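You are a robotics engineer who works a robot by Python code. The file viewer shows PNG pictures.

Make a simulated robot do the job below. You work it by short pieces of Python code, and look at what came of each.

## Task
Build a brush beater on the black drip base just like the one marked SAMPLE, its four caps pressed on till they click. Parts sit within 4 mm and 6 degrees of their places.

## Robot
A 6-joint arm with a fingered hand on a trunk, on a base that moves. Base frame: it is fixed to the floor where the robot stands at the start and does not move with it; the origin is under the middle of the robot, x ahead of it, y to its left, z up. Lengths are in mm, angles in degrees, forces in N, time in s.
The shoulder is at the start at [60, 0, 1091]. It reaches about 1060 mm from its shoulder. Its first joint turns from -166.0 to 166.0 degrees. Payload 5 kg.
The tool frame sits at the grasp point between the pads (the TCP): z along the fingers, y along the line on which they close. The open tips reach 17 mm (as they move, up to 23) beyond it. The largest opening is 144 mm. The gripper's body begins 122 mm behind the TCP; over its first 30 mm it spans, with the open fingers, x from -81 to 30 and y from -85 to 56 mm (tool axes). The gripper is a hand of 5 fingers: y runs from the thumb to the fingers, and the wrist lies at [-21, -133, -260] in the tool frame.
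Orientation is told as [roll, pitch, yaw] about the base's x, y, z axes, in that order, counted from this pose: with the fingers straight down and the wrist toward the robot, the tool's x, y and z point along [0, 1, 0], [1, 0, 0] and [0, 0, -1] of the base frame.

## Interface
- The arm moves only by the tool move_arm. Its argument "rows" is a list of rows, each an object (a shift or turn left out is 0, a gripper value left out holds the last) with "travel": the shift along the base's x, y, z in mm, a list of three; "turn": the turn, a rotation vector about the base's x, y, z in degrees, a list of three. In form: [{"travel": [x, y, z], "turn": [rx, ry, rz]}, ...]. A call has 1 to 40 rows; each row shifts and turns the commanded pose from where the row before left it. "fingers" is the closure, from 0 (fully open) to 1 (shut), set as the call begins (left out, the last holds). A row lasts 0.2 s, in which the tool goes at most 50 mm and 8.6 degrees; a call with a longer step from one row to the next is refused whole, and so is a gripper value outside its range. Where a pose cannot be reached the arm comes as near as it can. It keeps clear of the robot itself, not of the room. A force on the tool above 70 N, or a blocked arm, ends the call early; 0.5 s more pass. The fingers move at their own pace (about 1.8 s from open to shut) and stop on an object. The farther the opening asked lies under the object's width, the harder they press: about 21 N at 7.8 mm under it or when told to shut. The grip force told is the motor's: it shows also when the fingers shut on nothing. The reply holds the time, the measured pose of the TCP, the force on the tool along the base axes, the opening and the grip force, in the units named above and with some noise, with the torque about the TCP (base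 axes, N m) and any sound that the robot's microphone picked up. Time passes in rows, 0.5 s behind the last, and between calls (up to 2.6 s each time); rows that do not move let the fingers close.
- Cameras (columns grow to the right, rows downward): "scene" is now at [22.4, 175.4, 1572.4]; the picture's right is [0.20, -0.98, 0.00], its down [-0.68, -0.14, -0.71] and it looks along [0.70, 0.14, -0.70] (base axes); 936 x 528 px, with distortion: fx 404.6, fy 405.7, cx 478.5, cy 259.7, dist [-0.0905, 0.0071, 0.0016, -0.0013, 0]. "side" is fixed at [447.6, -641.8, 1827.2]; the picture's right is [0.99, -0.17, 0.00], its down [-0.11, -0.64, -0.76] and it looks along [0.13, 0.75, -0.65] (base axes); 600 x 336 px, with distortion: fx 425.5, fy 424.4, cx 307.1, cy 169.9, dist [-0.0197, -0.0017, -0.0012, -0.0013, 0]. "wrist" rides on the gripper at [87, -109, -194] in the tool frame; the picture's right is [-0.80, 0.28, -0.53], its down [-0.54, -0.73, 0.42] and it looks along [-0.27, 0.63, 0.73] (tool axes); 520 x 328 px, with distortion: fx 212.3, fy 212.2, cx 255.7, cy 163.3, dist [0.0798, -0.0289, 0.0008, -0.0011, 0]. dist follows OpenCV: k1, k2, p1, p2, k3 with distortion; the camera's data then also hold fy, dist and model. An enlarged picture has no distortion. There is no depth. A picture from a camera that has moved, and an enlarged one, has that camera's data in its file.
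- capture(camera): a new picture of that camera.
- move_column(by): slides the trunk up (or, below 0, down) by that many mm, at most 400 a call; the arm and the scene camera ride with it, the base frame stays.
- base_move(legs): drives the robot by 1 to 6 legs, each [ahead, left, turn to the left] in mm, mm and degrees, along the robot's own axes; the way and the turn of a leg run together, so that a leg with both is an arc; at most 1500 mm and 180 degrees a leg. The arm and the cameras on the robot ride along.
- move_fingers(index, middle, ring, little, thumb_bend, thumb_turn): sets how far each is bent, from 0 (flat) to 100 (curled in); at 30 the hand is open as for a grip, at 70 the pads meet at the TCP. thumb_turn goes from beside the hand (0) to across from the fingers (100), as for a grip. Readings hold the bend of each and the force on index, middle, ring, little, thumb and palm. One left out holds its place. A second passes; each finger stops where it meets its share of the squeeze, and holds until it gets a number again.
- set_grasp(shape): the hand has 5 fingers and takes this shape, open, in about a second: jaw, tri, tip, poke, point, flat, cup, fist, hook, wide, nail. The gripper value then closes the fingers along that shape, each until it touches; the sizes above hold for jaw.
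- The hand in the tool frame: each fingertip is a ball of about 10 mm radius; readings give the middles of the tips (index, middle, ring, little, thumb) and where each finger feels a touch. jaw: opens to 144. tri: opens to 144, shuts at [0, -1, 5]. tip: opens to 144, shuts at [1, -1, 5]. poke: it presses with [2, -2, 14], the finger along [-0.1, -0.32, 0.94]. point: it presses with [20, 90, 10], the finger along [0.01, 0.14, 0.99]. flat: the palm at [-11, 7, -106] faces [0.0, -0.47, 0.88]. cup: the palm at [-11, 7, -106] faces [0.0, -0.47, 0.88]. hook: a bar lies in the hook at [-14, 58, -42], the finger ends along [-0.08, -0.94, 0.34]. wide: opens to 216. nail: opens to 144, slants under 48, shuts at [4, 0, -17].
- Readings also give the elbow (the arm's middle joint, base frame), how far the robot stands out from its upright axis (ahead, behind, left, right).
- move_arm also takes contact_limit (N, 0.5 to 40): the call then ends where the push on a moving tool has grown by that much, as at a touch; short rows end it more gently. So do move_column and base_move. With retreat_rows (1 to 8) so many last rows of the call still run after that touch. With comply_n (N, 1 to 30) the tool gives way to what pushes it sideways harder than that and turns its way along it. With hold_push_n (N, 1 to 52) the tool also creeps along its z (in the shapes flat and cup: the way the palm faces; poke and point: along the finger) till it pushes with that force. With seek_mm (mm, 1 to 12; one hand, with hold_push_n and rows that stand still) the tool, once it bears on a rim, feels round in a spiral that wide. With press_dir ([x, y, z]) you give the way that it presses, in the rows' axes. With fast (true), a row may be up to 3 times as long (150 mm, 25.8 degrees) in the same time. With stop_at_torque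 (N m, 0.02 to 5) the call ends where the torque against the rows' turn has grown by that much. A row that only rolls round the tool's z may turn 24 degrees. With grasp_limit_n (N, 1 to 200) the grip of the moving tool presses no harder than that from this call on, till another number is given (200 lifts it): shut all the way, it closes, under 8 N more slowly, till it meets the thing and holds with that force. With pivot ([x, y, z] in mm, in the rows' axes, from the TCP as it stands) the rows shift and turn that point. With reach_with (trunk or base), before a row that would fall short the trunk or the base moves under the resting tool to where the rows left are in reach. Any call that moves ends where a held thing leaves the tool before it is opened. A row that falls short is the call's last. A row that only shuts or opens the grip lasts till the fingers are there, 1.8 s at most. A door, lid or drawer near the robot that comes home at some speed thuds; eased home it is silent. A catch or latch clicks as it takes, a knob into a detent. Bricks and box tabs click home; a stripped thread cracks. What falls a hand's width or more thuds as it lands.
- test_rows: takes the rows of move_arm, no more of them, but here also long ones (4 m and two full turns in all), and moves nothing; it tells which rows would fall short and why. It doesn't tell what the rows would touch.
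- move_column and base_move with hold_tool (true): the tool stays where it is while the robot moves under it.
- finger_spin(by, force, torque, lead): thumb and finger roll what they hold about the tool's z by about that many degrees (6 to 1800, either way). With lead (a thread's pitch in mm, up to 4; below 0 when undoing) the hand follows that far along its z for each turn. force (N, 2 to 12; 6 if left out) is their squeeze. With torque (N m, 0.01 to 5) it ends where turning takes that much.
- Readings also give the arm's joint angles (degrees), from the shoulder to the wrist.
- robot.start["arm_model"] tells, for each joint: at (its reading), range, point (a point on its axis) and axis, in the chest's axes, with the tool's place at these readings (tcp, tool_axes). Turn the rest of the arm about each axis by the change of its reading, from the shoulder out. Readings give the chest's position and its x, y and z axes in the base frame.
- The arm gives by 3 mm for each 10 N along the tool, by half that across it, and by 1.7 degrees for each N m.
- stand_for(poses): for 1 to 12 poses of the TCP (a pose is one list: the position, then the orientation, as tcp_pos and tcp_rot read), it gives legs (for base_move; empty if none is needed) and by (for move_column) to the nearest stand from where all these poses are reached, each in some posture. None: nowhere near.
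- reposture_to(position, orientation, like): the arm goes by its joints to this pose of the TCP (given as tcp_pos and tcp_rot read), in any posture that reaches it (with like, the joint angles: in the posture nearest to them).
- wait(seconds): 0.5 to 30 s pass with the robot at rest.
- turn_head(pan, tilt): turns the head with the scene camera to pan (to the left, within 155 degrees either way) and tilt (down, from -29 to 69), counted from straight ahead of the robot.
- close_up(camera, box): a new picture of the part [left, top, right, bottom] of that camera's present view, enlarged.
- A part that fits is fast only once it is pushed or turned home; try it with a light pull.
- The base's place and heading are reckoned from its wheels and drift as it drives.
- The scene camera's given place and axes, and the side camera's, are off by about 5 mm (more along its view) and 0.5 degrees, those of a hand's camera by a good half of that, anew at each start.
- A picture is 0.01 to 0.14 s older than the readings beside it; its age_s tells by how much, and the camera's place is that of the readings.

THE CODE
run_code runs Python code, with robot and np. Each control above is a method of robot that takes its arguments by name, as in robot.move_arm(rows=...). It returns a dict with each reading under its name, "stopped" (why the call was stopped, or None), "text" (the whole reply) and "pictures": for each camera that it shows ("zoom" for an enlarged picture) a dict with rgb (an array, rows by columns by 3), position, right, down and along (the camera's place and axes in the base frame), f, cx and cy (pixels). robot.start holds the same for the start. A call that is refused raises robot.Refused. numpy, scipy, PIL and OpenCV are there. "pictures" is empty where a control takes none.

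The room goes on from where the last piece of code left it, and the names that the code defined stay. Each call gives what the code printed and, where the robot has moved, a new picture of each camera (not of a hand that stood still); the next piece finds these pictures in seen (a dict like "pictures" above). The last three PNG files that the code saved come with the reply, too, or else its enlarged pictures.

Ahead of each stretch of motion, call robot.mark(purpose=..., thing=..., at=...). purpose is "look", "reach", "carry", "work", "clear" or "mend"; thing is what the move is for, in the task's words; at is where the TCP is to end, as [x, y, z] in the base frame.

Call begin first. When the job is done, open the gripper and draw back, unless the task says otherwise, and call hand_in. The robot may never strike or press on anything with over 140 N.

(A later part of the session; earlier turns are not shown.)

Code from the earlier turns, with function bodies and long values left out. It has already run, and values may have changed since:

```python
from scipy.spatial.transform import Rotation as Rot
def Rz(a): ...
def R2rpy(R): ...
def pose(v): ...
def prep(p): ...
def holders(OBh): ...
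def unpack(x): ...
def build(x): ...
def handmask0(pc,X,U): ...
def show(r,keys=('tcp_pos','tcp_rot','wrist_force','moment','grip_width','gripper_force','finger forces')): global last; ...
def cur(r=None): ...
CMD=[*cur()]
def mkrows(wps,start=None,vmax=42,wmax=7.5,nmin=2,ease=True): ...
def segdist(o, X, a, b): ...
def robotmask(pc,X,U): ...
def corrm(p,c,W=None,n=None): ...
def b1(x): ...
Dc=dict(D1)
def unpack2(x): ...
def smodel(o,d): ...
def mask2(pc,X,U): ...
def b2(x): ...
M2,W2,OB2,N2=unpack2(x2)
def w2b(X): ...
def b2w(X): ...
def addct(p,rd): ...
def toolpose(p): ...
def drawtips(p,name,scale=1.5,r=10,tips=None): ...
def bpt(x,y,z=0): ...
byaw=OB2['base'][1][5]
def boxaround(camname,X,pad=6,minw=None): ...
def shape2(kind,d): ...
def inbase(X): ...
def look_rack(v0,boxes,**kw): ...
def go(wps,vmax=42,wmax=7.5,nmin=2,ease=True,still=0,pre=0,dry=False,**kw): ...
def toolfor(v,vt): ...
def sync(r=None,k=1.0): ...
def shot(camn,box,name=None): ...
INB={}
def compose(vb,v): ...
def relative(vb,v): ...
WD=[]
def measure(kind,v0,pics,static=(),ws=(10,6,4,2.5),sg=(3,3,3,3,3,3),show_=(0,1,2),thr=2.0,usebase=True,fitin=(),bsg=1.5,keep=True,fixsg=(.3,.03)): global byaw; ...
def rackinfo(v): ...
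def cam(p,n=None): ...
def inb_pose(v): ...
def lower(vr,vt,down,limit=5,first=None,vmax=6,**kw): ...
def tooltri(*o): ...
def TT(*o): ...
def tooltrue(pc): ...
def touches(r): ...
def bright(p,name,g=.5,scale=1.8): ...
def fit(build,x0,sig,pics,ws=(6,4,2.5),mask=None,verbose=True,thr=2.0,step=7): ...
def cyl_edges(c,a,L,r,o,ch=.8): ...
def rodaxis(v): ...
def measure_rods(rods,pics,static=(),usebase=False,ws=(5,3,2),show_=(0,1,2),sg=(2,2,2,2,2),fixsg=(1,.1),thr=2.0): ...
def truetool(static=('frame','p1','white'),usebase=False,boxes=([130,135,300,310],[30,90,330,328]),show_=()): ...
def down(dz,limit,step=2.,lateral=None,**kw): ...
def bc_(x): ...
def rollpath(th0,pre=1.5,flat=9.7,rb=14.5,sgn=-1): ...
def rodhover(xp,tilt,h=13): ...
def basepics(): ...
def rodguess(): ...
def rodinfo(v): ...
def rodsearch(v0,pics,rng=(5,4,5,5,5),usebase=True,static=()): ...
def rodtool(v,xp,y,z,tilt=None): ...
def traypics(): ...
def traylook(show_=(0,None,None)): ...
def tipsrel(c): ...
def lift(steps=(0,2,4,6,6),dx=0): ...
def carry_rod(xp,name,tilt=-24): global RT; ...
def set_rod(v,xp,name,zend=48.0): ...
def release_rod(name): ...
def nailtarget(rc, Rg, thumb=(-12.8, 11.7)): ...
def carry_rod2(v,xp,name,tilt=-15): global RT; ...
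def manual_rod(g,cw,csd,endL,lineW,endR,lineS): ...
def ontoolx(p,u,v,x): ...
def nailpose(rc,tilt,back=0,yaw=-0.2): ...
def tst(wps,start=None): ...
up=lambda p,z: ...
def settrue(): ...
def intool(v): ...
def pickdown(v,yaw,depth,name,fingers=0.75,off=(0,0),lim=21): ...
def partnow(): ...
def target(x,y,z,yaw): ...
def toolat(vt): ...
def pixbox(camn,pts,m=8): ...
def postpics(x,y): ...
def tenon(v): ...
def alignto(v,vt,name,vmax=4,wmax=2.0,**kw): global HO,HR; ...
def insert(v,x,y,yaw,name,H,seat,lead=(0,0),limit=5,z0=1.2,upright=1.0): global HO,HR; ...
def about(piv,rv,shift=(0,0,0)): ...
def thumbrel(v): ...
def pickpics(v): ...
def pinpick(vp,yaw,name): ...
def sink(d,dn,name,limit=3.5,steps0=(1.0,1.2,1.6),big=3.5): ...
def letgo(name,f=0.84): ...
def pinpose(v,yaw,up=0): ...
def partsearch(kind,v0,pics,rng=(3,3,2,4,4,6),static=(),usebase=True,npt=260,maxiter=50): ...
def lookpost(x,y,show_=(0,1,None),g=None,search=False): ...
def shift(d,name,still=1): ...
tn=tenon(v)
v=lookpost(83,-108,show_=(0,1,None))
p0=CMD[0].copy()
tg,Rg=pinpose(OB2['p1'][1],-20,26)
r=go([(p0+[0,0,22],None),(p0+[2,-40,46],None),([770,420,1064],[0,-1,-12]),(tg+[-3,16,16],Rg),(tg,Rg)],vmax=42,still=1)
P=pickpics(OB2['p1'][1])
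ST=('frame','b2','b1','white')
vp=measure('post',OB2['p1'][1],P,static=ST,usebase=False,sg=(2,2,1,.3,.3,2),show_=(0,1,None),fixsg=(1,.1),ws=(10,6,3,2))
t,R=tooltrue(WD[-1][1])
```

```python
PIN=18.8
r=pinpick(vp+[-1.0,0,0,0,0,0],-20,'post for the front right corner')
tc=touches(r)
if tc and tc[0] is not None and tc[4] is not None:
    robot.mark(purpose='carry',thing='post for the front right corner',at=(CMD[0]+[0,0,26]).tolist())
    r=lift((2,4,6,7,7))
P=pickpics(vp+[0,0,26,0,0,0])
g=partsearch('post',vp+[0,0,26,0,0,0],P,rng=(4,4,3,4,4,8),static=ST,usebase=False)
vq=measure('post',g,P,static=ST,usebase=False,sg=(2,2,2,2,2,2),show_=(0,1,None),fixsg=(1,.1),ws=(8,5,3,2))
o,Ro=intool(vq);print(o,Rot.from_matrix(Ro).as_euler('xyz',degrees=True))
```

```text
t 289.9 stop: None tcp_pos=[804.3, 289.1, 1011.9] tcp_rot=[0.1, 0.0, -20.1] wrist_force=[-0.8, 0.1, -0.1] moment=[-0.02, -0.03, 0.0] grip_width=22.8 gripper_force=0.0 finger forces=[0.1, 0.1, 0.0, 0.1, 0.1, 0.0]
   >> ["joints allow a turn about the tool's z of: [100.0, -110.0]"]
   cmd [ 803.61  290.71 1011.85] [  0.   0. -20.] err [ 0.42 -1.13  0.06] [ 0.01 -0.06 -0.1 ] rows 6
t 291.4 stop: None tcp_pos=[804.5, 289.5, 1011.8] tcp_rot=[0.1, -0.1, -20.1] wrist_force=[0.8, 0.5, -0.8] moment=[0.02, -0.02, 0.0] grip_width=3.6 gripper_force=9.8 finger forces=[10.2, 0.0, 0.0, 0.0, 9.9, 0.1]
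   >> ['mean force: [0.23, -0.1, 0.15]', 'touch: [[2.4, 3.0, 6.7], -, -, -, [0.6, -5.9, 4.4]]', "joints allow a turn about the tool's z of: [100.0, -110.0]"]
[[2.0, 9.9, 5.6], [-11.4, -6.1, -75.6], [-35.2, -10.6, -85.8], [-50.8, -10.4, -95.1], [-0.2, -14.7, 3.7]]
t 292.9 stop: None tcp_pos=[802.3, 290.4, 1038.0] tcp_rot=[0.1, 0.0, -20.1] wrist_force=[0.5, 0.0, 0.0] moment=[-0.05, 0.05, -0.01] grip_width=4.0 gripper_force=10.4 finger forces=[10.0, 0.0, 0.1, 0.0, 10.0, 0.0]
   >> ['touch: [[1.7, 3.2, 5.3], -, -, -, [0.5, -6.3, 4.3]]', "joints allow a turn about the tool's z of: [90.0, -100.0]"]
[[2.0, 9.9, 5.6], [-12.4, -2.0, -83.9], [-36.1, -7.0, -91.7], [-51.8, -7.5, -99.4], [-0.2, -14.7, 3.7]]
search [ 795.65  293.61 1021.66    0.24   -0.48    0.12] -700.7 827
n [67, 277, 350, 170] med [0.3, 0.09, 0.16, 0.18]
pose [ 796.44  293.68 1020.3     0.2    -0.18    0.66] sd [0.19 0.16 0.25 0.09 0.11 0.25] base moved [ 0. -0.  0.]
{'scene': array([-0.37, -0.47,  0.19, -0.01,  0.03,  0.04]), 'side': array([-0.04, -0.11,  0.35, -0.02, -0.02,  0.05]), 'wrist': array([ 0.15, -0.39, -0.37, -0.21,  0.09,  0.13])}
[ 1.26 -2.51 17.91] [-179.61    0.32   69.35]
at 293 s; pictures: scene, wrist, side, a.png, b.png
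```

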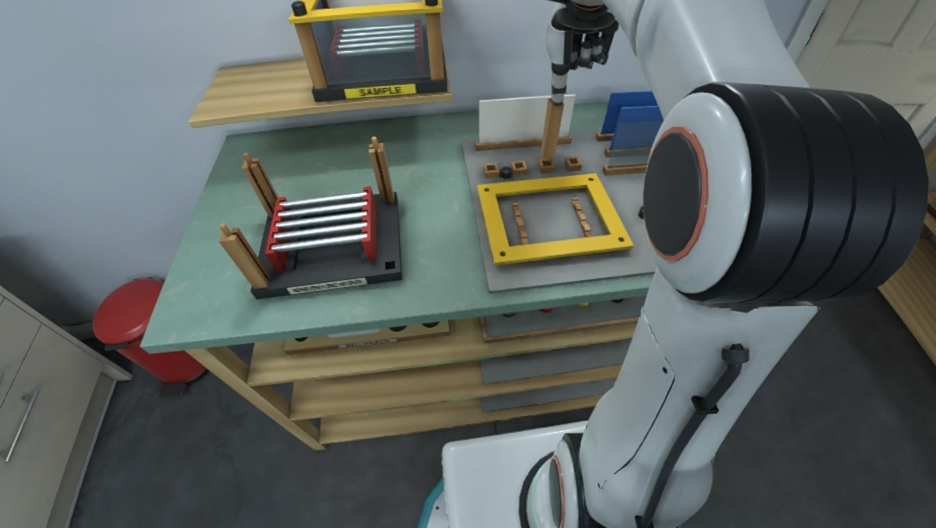

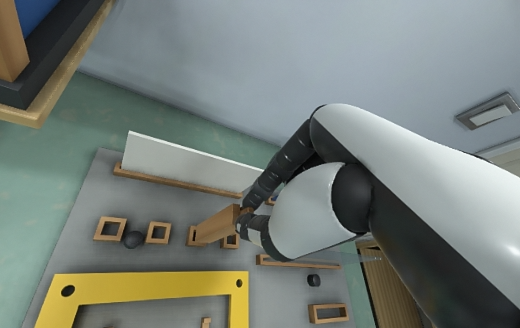

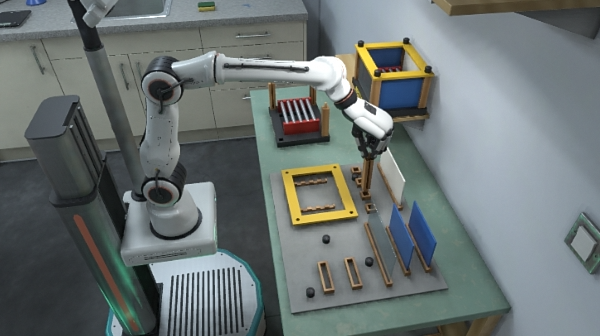

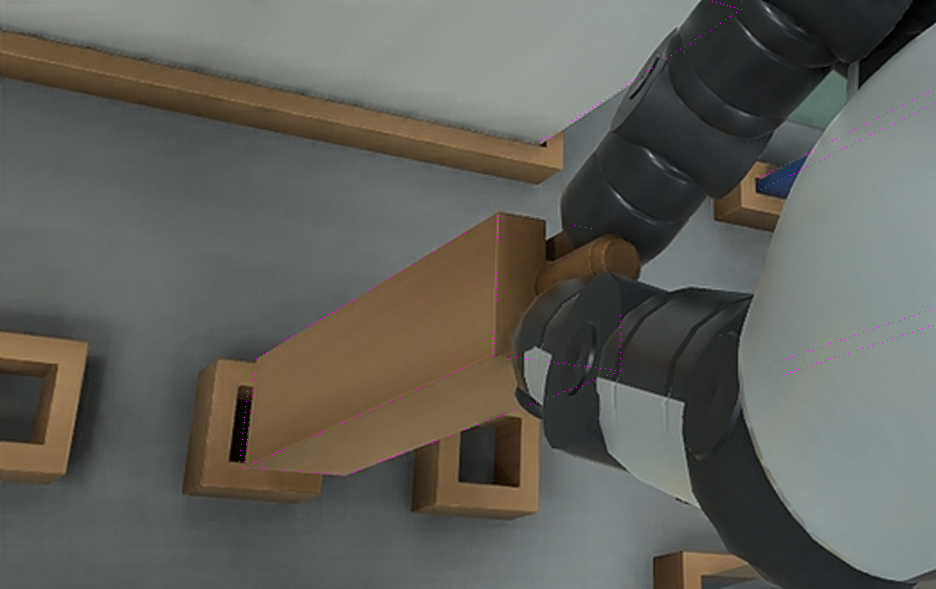

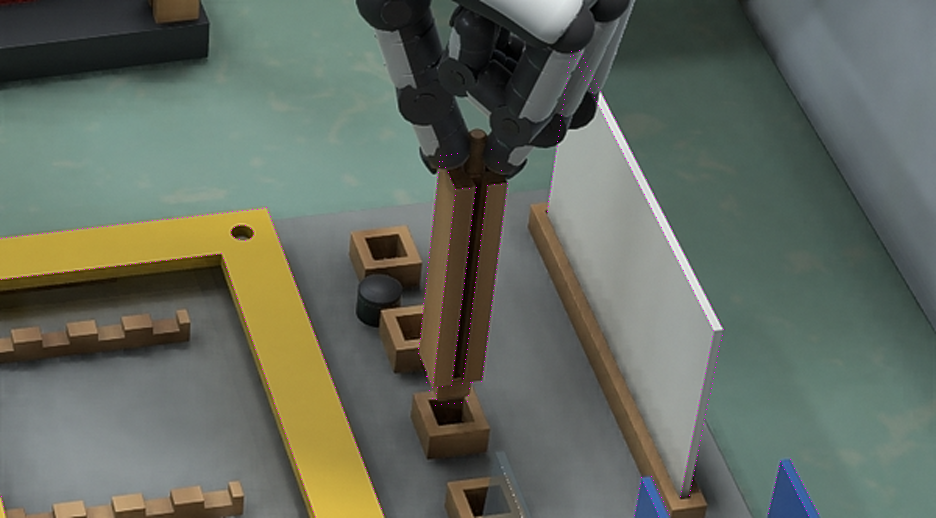

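```python
HO,HR=intool(vq);settrue();del OB2['p1']
vt=target(-83,-108,140.0,90);tg,Rg=toolat(vt);p0=CMD[0].copy();print(tg,R2rpy(Rg))
robot.mark(purpose='carry',thing='post for the front right corner',at=tg.tolist())
wp=[(p0+[-25,14,16],[0,0,-13]),([690,440,1060],[0,0,28]),(tg+[16,-32,22],[0,0,64]),(tg+[0,-3,12],Rg),(tg,Rg)]
r=go(wp,vmax=34,wmax=7,still=2);print(r['fingertips'],r['joint angles'])
v=lookpost(-83,-108,show_=(0,1,2),search=True)
```

```text
[ 576.53  624.26 1033.17] [-0.47  0.17 70.66]
t 297.4 stop: None tcp_pos=[576.1, 622.6, 1032.5] tcp_rot=[-0.2, -0.1, 70.5] wrist_force=[-1.1, -0.3, -1.0] moment=[-0.01, 0.03, 0.02] grip_width=3.3 gripper_force=5.0 finger forces=[3.9, 0.0, 0.0, 0.0, 4.1, 0.0]
   >> ['mean force: [0.04, 0.16, -0.7]', 'touch: [[3.7, 3.6, 6.3], -, -, -, [3.0, -5.6, 5.3]]', "joints allow a turn about the tool's z of: [170.0, -70.0]"]
   cmd [ 576.53  624.26 1033.17] [-0.47  0.17 70.66] err [-0.52 -1.69 -0.79] [ 0.32  0.14 -0.17] rows 18
[[1.7, 11.0, 7.4], [-12.3, -5.1, -79.8], [-35.4, -6.9, -91.1], [-52.1, -8.5, -97.6], [1.1, -14.8, 3.4]] [-16.4, -11.4, 0.0, 107.2, 11.5, 75.6, -84.4]
search [ 566.41  620.11 1013.52    1.47    2.9    90.25] -526.8 846
n [222, 361, 553, 171, 391] med [0.43, 0.39, 0.36, 0.28, 0.26]
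pose [ 565.79  622.99 1014.53    1.6     6.41   91.81] sd [0.17 0.17 0.15 0.08 0.07 0.13] base moved [ 0.03 -0.01  0.04]
{'scene': array([-2.67,  0.34, -0.59, -0.03, -0.18, -0.05]), 'side': array([-0.48, -0.02,  0.15,  0.01,  0.07, -0.07]), 'wrist': array([ 2.02,  1.74,  1.51,  0.06,  0.27, -0.1 ])}
rel [ -86.89 -107.54  139.37    1.6     6.41   90.45] tenon [ -90.56 -122.73    4.47]
in tool [ 3.87 -3.79 18.64] [-178.38   -6.45   68.57]
at 297 s; pictures: scene, wrist, side, a.png, b.png, c.png
```

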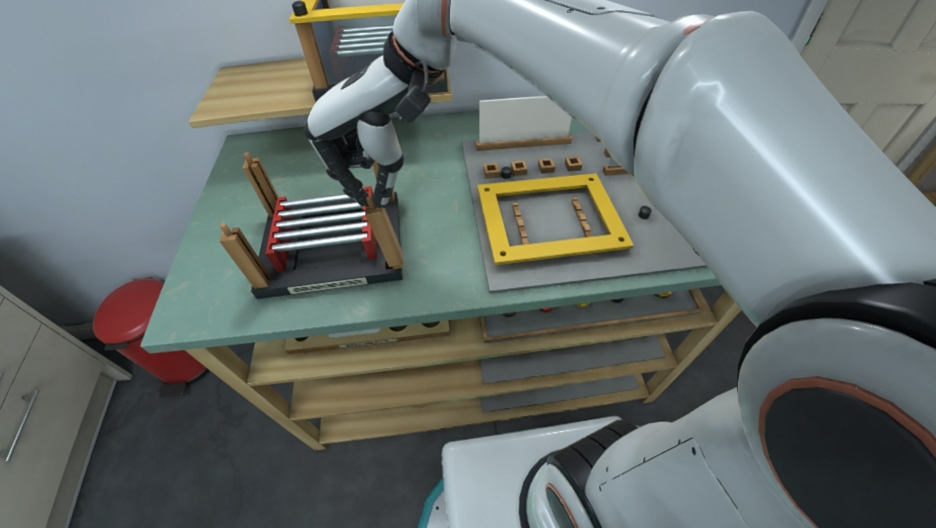

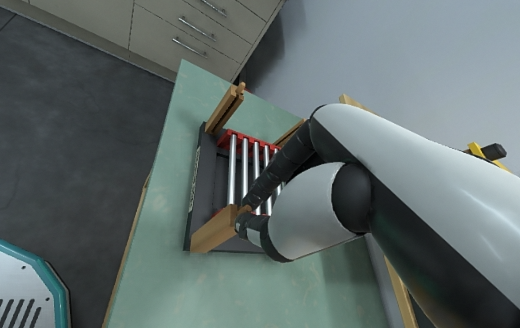

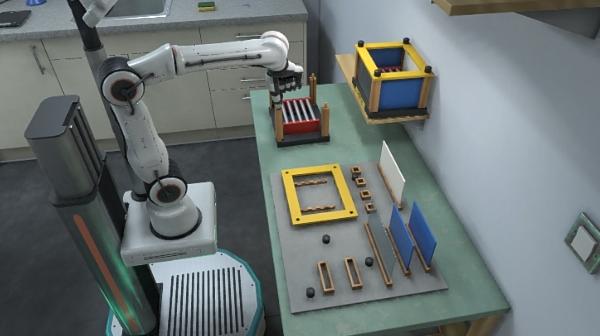

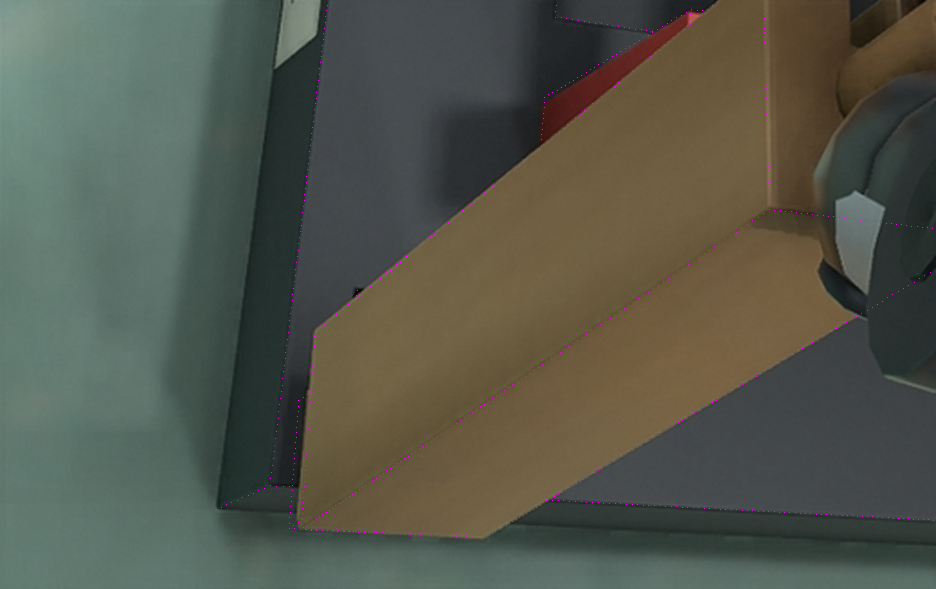

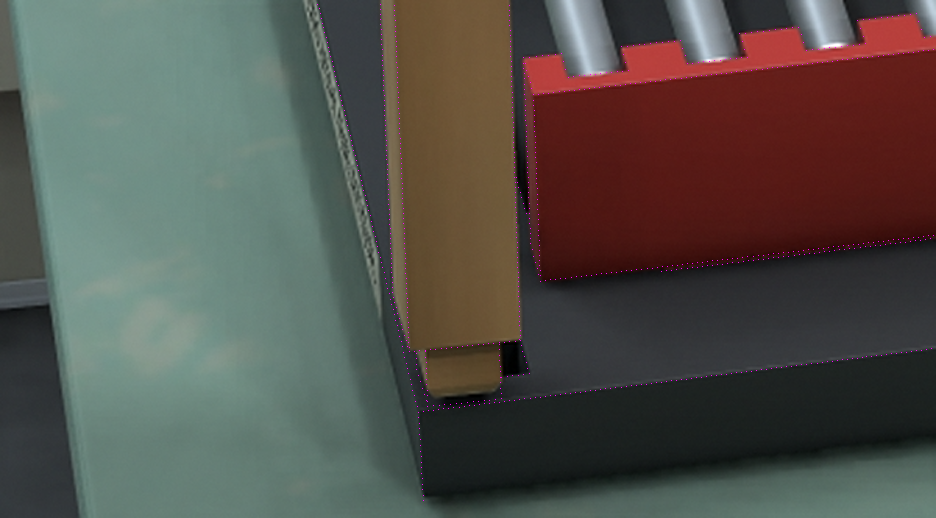

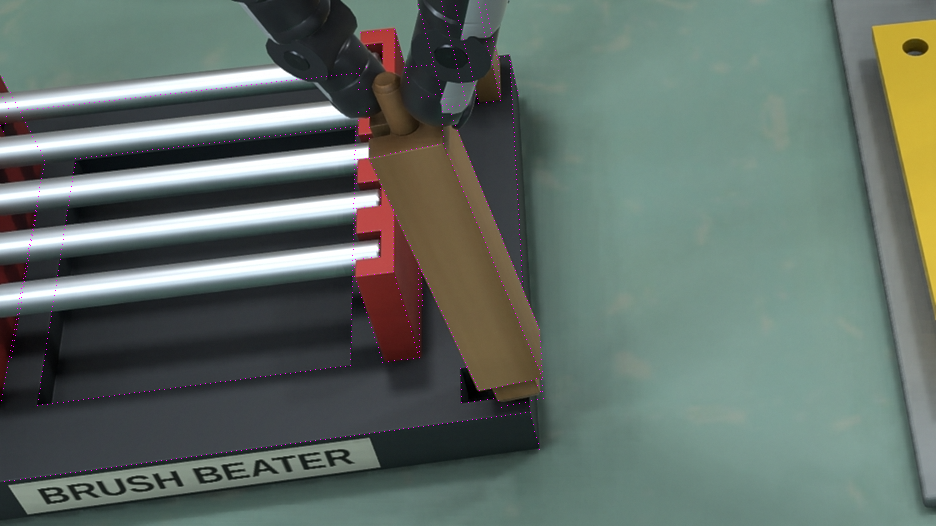

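```python
r=alignto(v,target(-82.85,-108,138.2,90),'post for the front right corner',vmax=4,wmax=2.2);print(r['fingertips'])
v=lookpost(-83,-108,show_=(0,1,2),search=True)
```

```text
t 298.9 stop: None tcp_pos=[580.2, 621.7, 1032.3] tcp_rot=[0.7, -6.5, 70.1] wrist_force=[0.4, -0.1, 0.0] moment=[0.07, 0.0, 0.0] grip_width=2.2 gripper_force=4.7 finger forces=[4.1, 0.0, 0.0, 0.1, 4.2, 0.0]
   >> ['touch: [[3.8, 2.8, 5.6], -, -, -, [2.9, -7.2, 5.0]]', "joints allow a turn about the tool's z of: [190.0, -70.0]"]
   cmd [ 579.35  622.25 1032.36] [ 0.85 -6.6  69.97] err [ 1.45 -1.57  0.2 ] [-0.17 -0.14  0.12] rows 5
[[2.0, 10.3, 6.0], [-12.3, -5.1, -79.8], [-35.8, -7.2, -89.3], [-52.4, -9.4, -97.2], [1.1, -15.5, 3.9]]
search [ 570.55  621.57 1014.24   -0.93   -0.76   93.57] -764.1 875
n [233, 311, 557, 191, 383] med [0.46, 0.3, 0.36, 0.31, 0.26]
pose [ 570.78  621.6  1013.51   -0.75   -0.77   93.29] sd [0.18 0.17 0.14 0.08 0.07 0.13] base moved [ 0.03 -0.01  0.03]
{'scene': array([-2.7 ,  0.33, -0.36, -0.05, -0.18, -0.02]), 'side': array([-0.27, -0.09,  0.14,  0.01,  0.04, -0.04]), 'wrist': array([ 0.17,  2.05,  0.13, -0.02,  0.11, -0.11])}
rel [ -82.03 -108.98  138.34   -0.75   -0.77   91.89] tenon [ -80.32 -107.1     2.57]
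in tool [ 3.42 -4.31 18.78] [-178.84   -5.41   66.68]
at 299 s; pictures: scene, wrist, side, a.png, b.png, c.png
```

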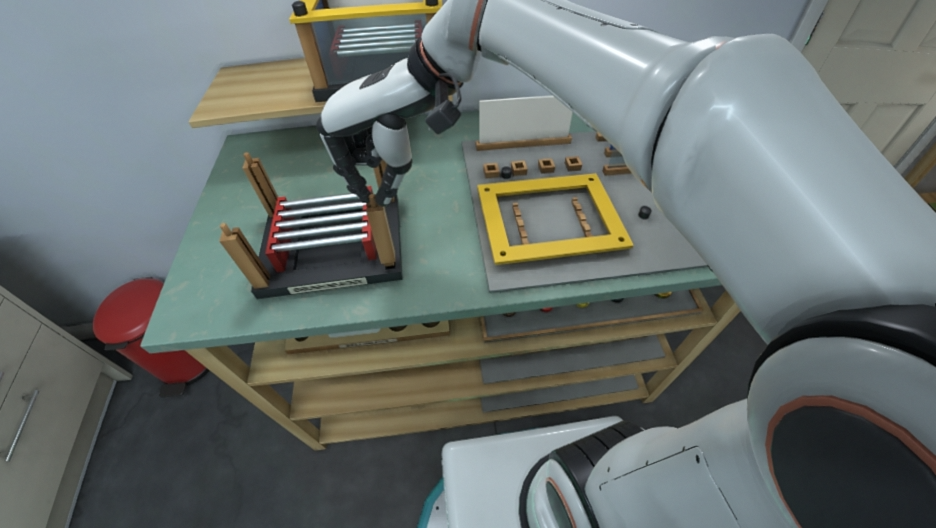

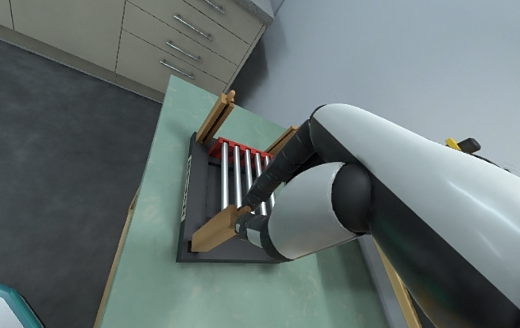

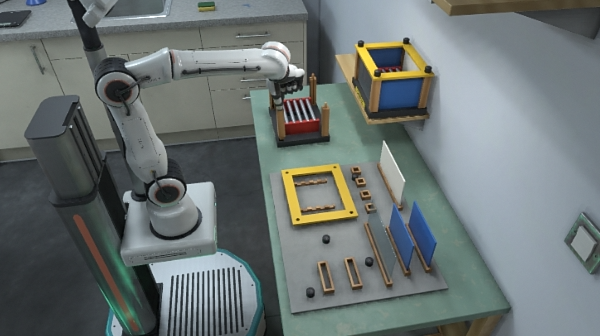

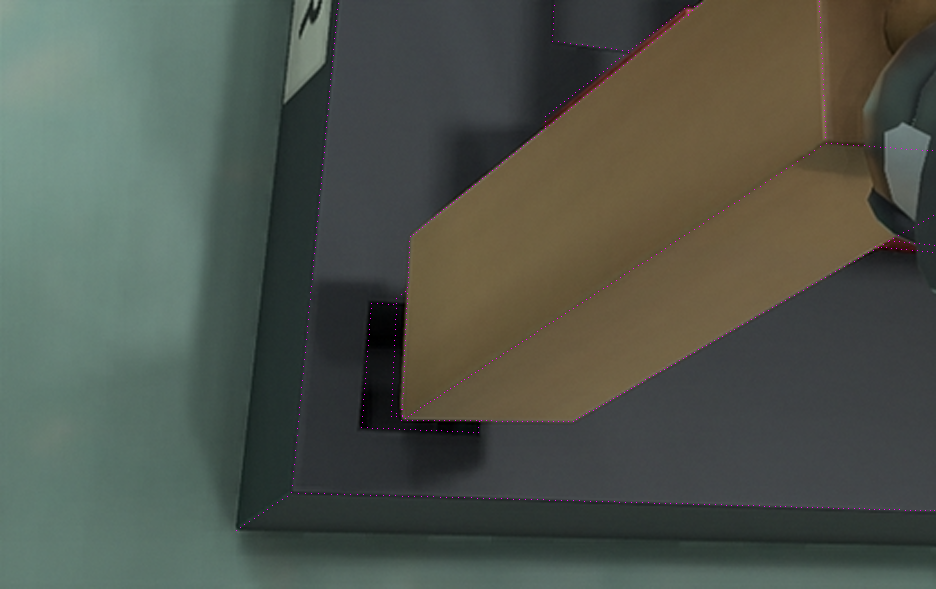

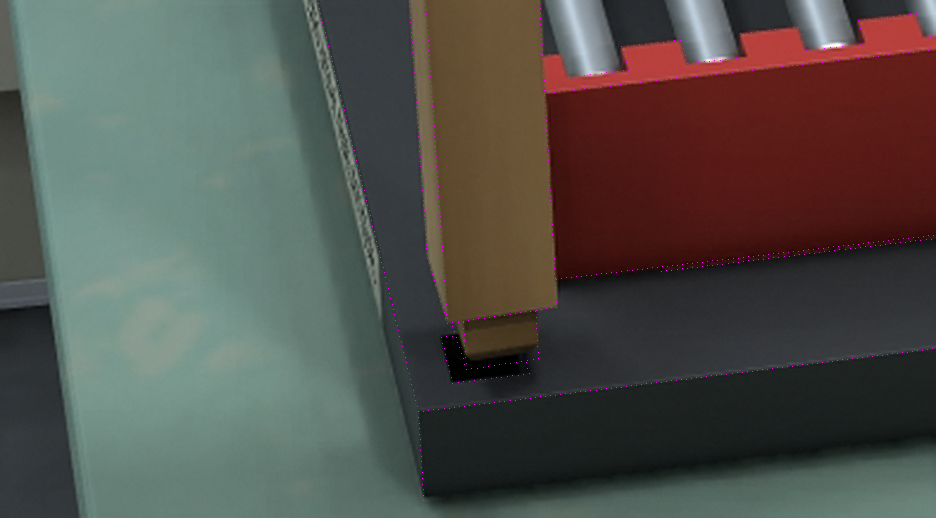

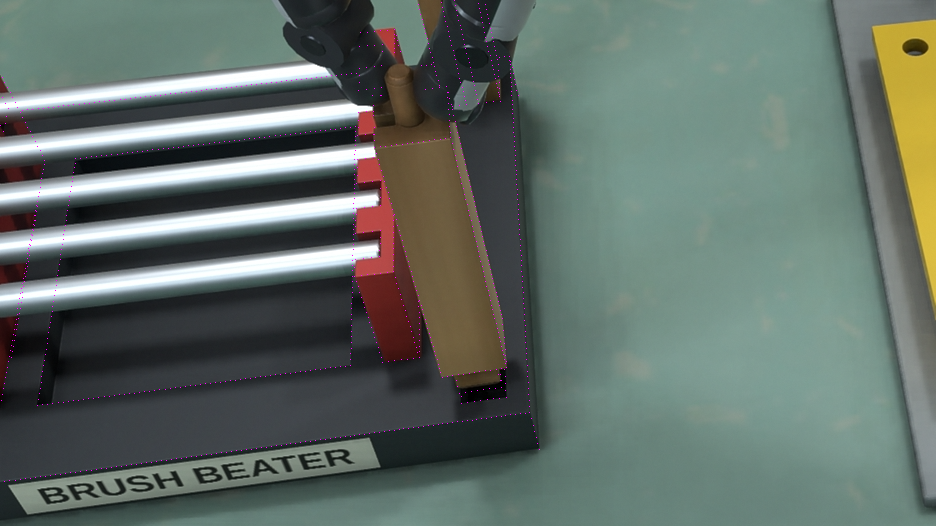

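```python
def sink(d,dn,name,limit=3.5,steps0=(1.0,1.2,1.6),big=3.5,turn=None,piv=None):
    """shift by d (axes of the drip base), turn about piv (world), then straight down by dn"""
    settrue();d=Rz(byaw)@np.array(d,float);R1_=CMD[1];p1_=CMD[0]+d
    if turn is not None:
        rv=Rz(byaw)@np.array(turn,float);p1_,R1_=about(w2b(piv),rv,d)
    robot.mark(purpose='carry',thing=name,at=(p1_-[0,0,dn]).tolist())
    rows=mkrows([(p1_,R1_)],vmax=3.5,wmax=2.2,nmin=1,ease=False)[0];steps=list(steps0)
    while sum(steps)<dn-2.01: steps.append(min(big,dn-2-sum(steps)))
    steps+=[1,1];rows+=[dict(travel=[0,0,-s]) for s in steps]
    r=show(robot.move_arm(rows=rows,contact_limit=limit));CMD[:]=[p1_-[0,0,sum(steps)],R1_];t,R=sync(r,0)
    if r['stopped']: CMD[0][2]=t[2]
    print('sank',p1_[2]-t[2],'of',dn,r['fingertips'][0],r['fingertips'][4]);return r
tn=tenon(v)
r=sink([.88*(-82.85-tn[0]),.9*(-108-tn[1]),-.8],tn[2]-.8+15.8,'post for the front right corner',limit=2.5,turn=[0,0,-1.9],piv=bpt(*tn))
v=lookpost(-83,-108,show_=(0,1,2),g=None,search=False)
```

```text
t 301.4 stop: None tcp_pos=[577.5, 619.7, 1014.4] tcp_rot=[0.8, -6.4, 68.4] wrist_force=[-0.2, -0.1, 1.0] moment=[0.02, 0.02, -0.01] grip_width=2.2 gripper_force=4.7 finger forces=[4.5, 0.0, 0.0, 0.0, 4.3, 0.1]
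   >> ['touch: [[4.4, 2.6, 6.6], -, -, -, [4.2, -5.7, 5.4]]', "joints allow a turn about the tool's z of: [200.0, -70.0]"]
sank 17.563423761609897 of 17.56542201691832 [2.0, 10.3, 6.0] [1.3, -15.0, 3.5]
n [216, 331, 539, 187, 348] med [0.41, 0.32, 0.36, 0.29, 0.28]
pose [568.18 620.61 995.95  -0.71  -0.86  91.68] sd [0.16 0.17 0.14 0.07 0.07 0.13] base moved [ 0.02 -0.    0.02]
{'scene': array([-2.42,  0.07, -0.44, -0.06, -0.18,  0.01]), 'side': array([-0.08, -0.03,  0.06,  0.02,  0.07, -0.06]), 'wrist': array([ 1.29,  1.84,  0.13,  0.01, -0.04, -0.16])}
rel [ -84.71 -109.87  120.79   -0.71   -0.86   90.27] tenon [ -83.03 -107.83  -14.99]
in tool [ 3.25 -3.96 18.19] [-178.75   -5.35   66.46]
at 301 s; pictures: scene, wrist, side, a.png, b.png, c.png
```

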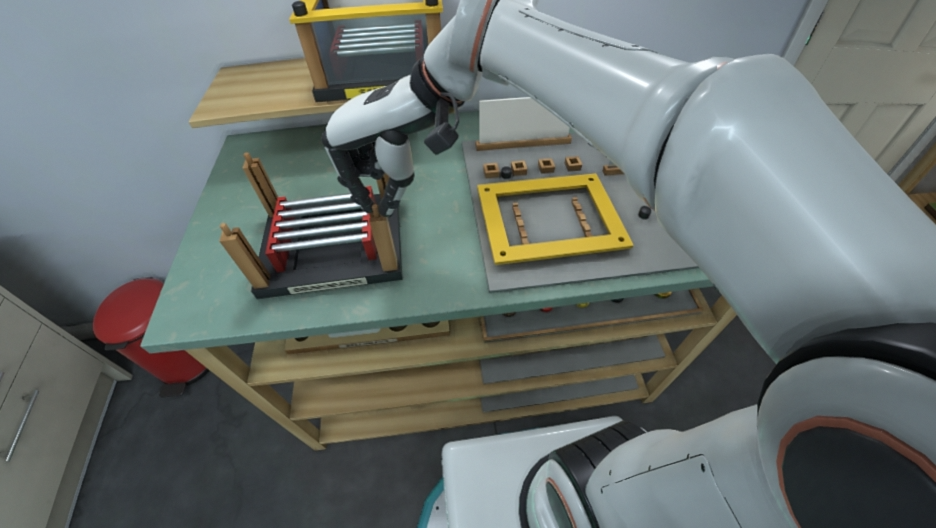

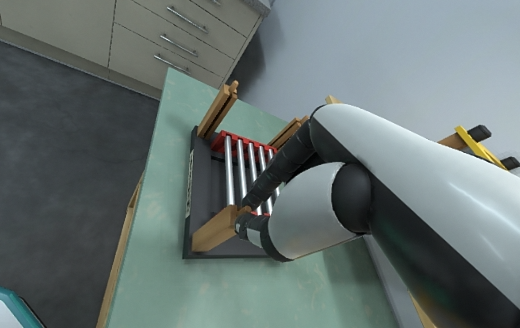

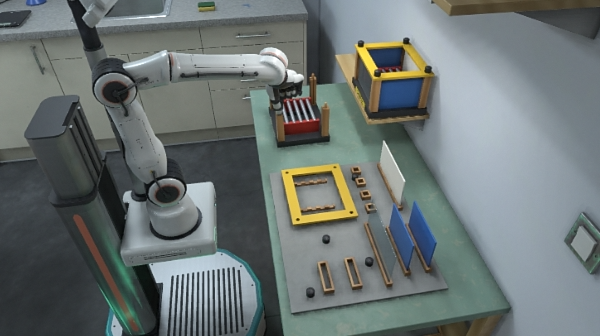

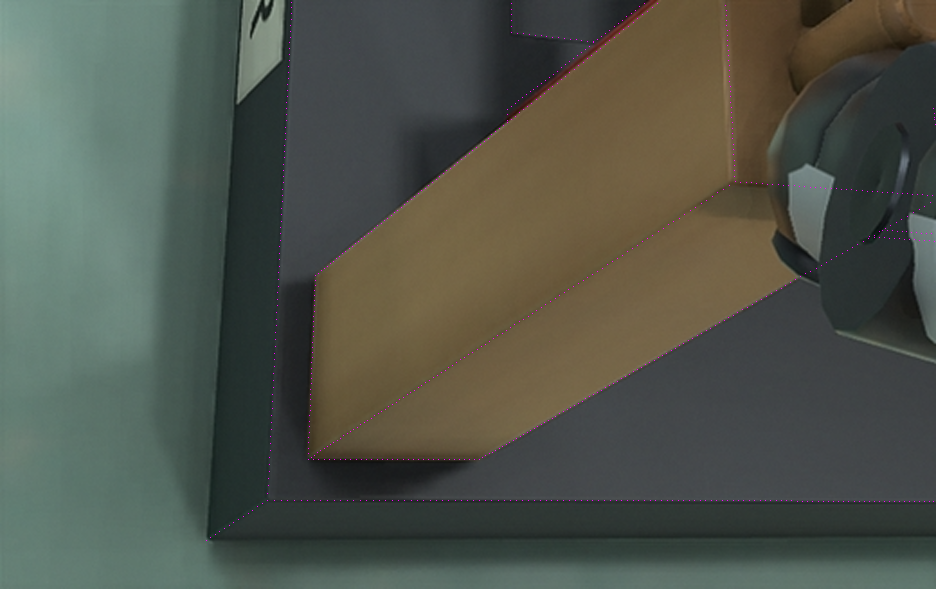

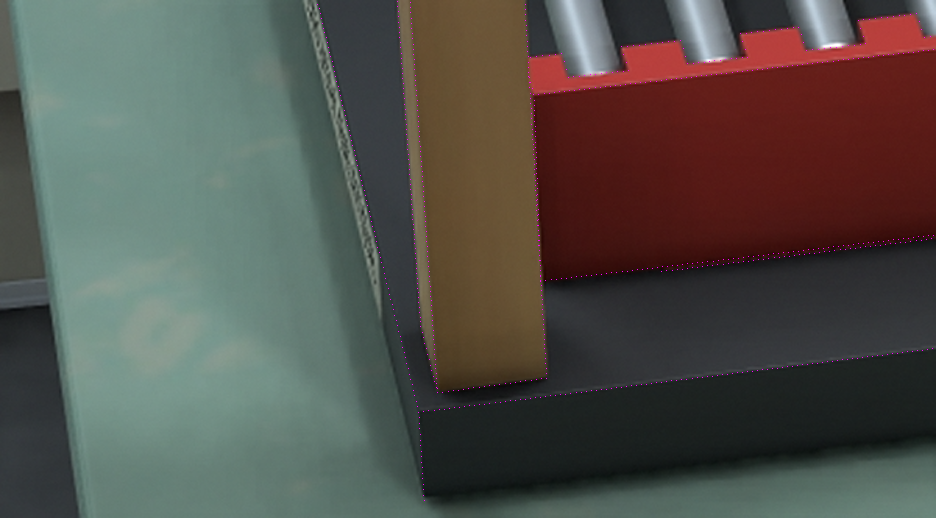

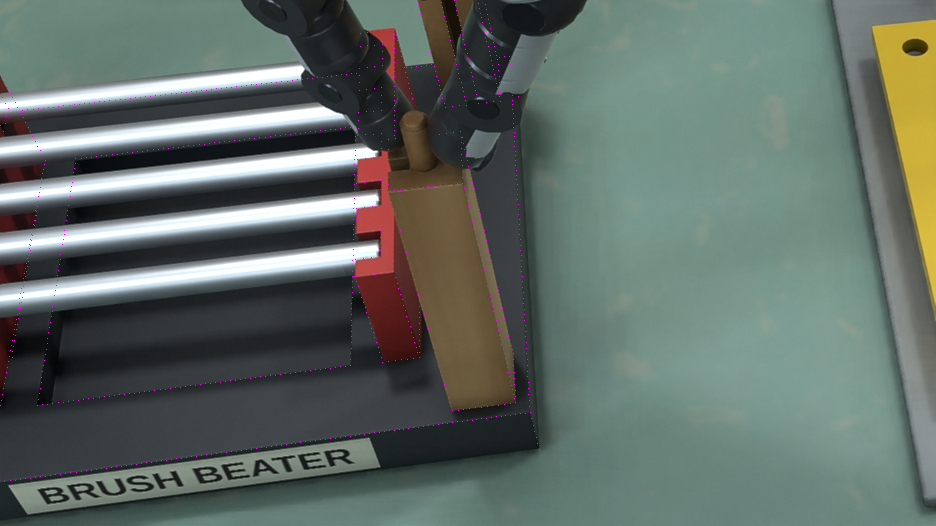

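```python
INB['FR']=('post',[-82.9,-108,120.2,0,0,90])
D_=15
PK={k:w2b(np.array(OB2[k][1][:3])-[0,0,D_]) for k in('white','clear','b1','b2')};print(PK)
SP={k:w2b(bpt(x,y,119-D_)) for k,(x,y) in dict(back=(83,0),front=(-83,0),left=(0,108),right=(0,-108)).items()};print(SP)
pre=[([590,600,1065],[0,0,60]),([760,420,1050],[0,0,15])]
tst(pre+[(up(PK['white'],1010),[0,0,0]),(PK['white'],[0,0,0]),(up(PK['white'],1000),[0,0,0]),([770,400,1100],[0,0,0]),(up(SP['back'],1140),[0,0,1]),(SP['back'],[0,0,1])])
tst(pre+[(up(PK['clear'],1010),[0,0,0]),(PK['clear'],[0,0,0]),(up(PK['clear'],1000),[0,0,0]),([680,330,1100],[0,0,0]),([620,500,1140],[0,0,0]),(up(SP['front'],1140),[0,0,1]),(SP['front'],[0,0,1])])
for yw in(91,-89):
  tst(pre+[(up(PK['b1'],1010),[0,0,0]),(PK['b1'],[0,0,0]),(up(PK['b1'],1000),[0,0,0]),([720,330,1100],[0,0,yw*.4]),([670,550,1140],[0,0,yw*.8]),(up(SP['left'],1140),[0,0,yw]),(SP['left'],[0,0,yw])])
  tst(pre+[(up(PK['b2'],1010),[0,0,0]),(PK['b2'],[0,0,0]),(up(PK['b2'],1000),[0,0,0]),([720,330,1100],[0,0,yw*.5]),(up(SP['right'],1140),[0,0,yw]),(SP['right'],[0,0,yw])])
```

```text
{'white': array([894.98, 322.04, 961.06]), 'clear': array([777.78,  62.18, 961.34]), 'b1': array([834.47,  62.21, 961.25]), 'b2': array([894.78,  61.85, 960.91])}
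{'back': array([738.18, 734.12, 979.26]), 'front': array([572.23, 730.01, 979.26]), 'left': array([652.52, 840.03, 979.26]), 'right': array([657.88, 624.1 , 979.26])}
every row is in reach
every row is in reach
every row is in reach
every row is in reach
would fall short: row 8, 9 (row 8: joint 5 at its end (1 is at the shoulder); short by 215.0 mm and 13.0 degrees; the last pose is in reach with the trunk moved by 150.0 mm; with reach_with the robot looks for a place from which the rows are in reach)
would fall short: row 7, 8 (row 7: joint 5 at its end (1 is at the shoulder); short by 44.0 mm and 7.0 degrees; another posture of the arm reaches the last pose; with reach_with the robot looks for a place from which the rows are in reach)
at 301 s; pictures: scene, wrist, side
```

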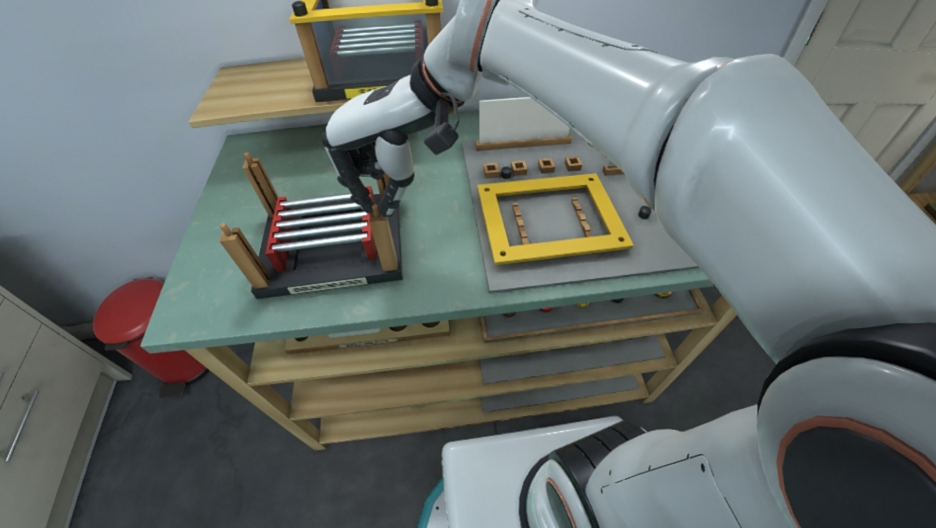

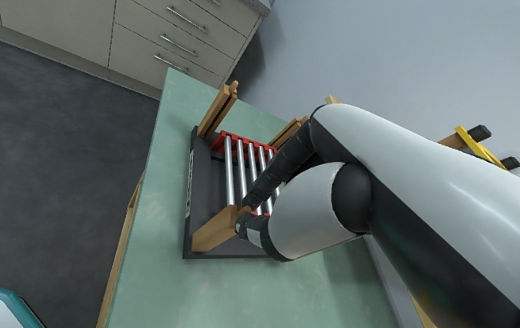

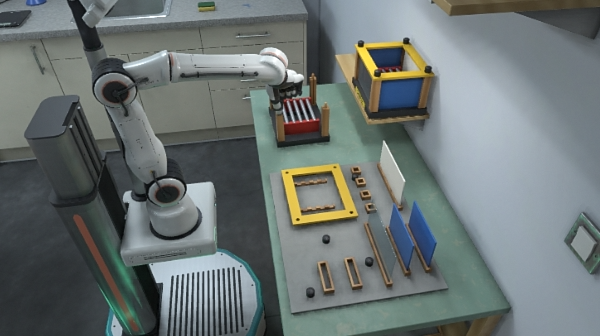

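```python
settrue();r=letgo('post for the front right corner')
p0=CMD[0].copy()
robot.mark(purpose='clear',thing='post for the front right corner',at=[625,570,1068])
r=go([(p0+[0,0,24],None),([600,605,1064],[0,-3,62]),([640,560,1070],[0,-1,50])],vmax=34)
r=show(robot.set_grasp(shape='tri'))
tg=PK['white']+[0,0,42]
robot.mark(purpose='reach',thing='white panel',at=tg.tolist())
r=go([([760,390,1052],[0,0,18]),(tg+[-22,2,20],[0,0,2]),(tg,[0,0,-.15])],vmax=40,fingers=0.84,grasp_limit_n=200,still=1);print(r['fingertips'],r['joint angles'])
def panpics(kind,v):
    a,R=pose(v);l=(Dc['Ll'] if kind=='long' else Dc['Sl'])/2;loc=[a+R@[x,y,z] for x in(-15,15) for y in(-l-8,l+8) for z in(8,-125)]
    return [shot('wrist',[20,40,330,328]),shot('side',pixbox('side',loc,10)),shot('scene',pixbox('scene',loc,14))]
P=panpics('long',OB2['white'][1]);ST=('frame','b2','b1')
vp=measure('long',OB2['white'][1],P,static=ST,usebase=False,sg=(1,1,1,.3,.3,.5),show_=(0,1,None),fixsg=(1,.1),ws=(10,6,3,2))
t,R=tooltrue(WD[-1][1]);print(t,b2w(CMD[0]),R2rpy(R))
```

```text
t 303.1 stop: None tcp_pos=[577.0, 619.7, 1014.1] tcp_rot=[0.8, -6.4, 68.4] wrist_force=[-0.6, 0.2, 0.0] moment=[0.03, 0.03, -0.01] grip_width=21.6 gripper_force=0.1 finger forces=[0.0, 0.0, 0.0, 0.1, 0.1, 0.0]
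   >> ['mean force: [-0.11, 0.06, 0.4]', "joints allow a turn about the tool's z of: [200.0, -70.0]"]
[0.1, 21.0, 6.2] [-0.1, -22.7, 5.0]
t 304.7 stop: None tcp_pos=[641.3, 559.5, 1069.3] tcp_rot=[0.5, -0.9, 50.2] wrist_force=[-0.2, -1.0, 0.9] moment=[0.02, 0.0, 0.0] grip_width=21.6 gripper_force=0.0 finger forces=[0.0, 0.0, 0.1, 0.1, 0.0, 0.0]
   >> ["joints allow a turn about the tool's z of: [150.0, -80.0]"]
   cmd [ 640.  560. 1070.] [-0. -1. 50.] err [ 1.41 -0.73 -0.9 ] [0.24 0.44 0.21] rows 6
t 305.6 stop: None tcp_pos=[641.0, 559.7, 1069.1] tcp_rot=[0.3, -0.9, 50.2] wrist_force=[0.7, 0.1, 0.0] moment=[-0.01, 0.0, -0.03] grip_width=135.3 gripper_force=0.0 finger forces=[0.1, 0.1, 0.1, 0.0, 0.0, 0.1]
t 309.1 stop: None tcp_pos=[895.8, 320.7, 1002.6] tcp_rot=[0.1, 0.0, -0.3] wrist_force=[0.2, -0.1, 0.0] moment=[-0.03, 0.03, -0.03] grip_width=23.0 gripper_force=0.1 finger forces=[0.1, 0.0, 0.1, 0.0, 0.1, 0.1]
   >> ["joints allow a turn about the tool's z of: [90.0, -60.0]"]
   cmd [ 894.98  322.04 1003.06] [ 0.    0.   -0.15] err [ 1.3  -0.18 -0.27] [ 0.09 -0.02 -0.14] rows 13
[[13.0, 21.2, 4.5], [-12.1, 21.6, 5.6], [-34.2, -10.5, -79.1], [-51.2, -11.7, -87.4], [0.4, -21.6, 4.5]] [8.1, 22.1, 0.0, 72.0, -9.2, 57.6, -25.4]
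n [73, 242, 174] med [0.11, 0.09, 0.43]
pose [889.77 322.37 976.06   0.    -0.11  -0.14] sd [0.36 0.56 0.64 0.12 0.22 0.12] base moved [-0. -0.  0.]
{'scene': array([ 0.04, -0.03, -0.05,  0.  ,  0.02,  0.01]), 'side': array([ 0.  , -0.07,  0.29, -0.03, -0.03,  0.06]), 'wrist': array([-1.01, -1.95, -0.36, -0.15,  0.01,  0.04])}
[ 890.7   322.6  1002.75] [ 890.28  322.44 1002.89] [-0.06 -0.02 -0.25]
at 309 s; pictures: scene, wrist, side, a.png, b.png
```

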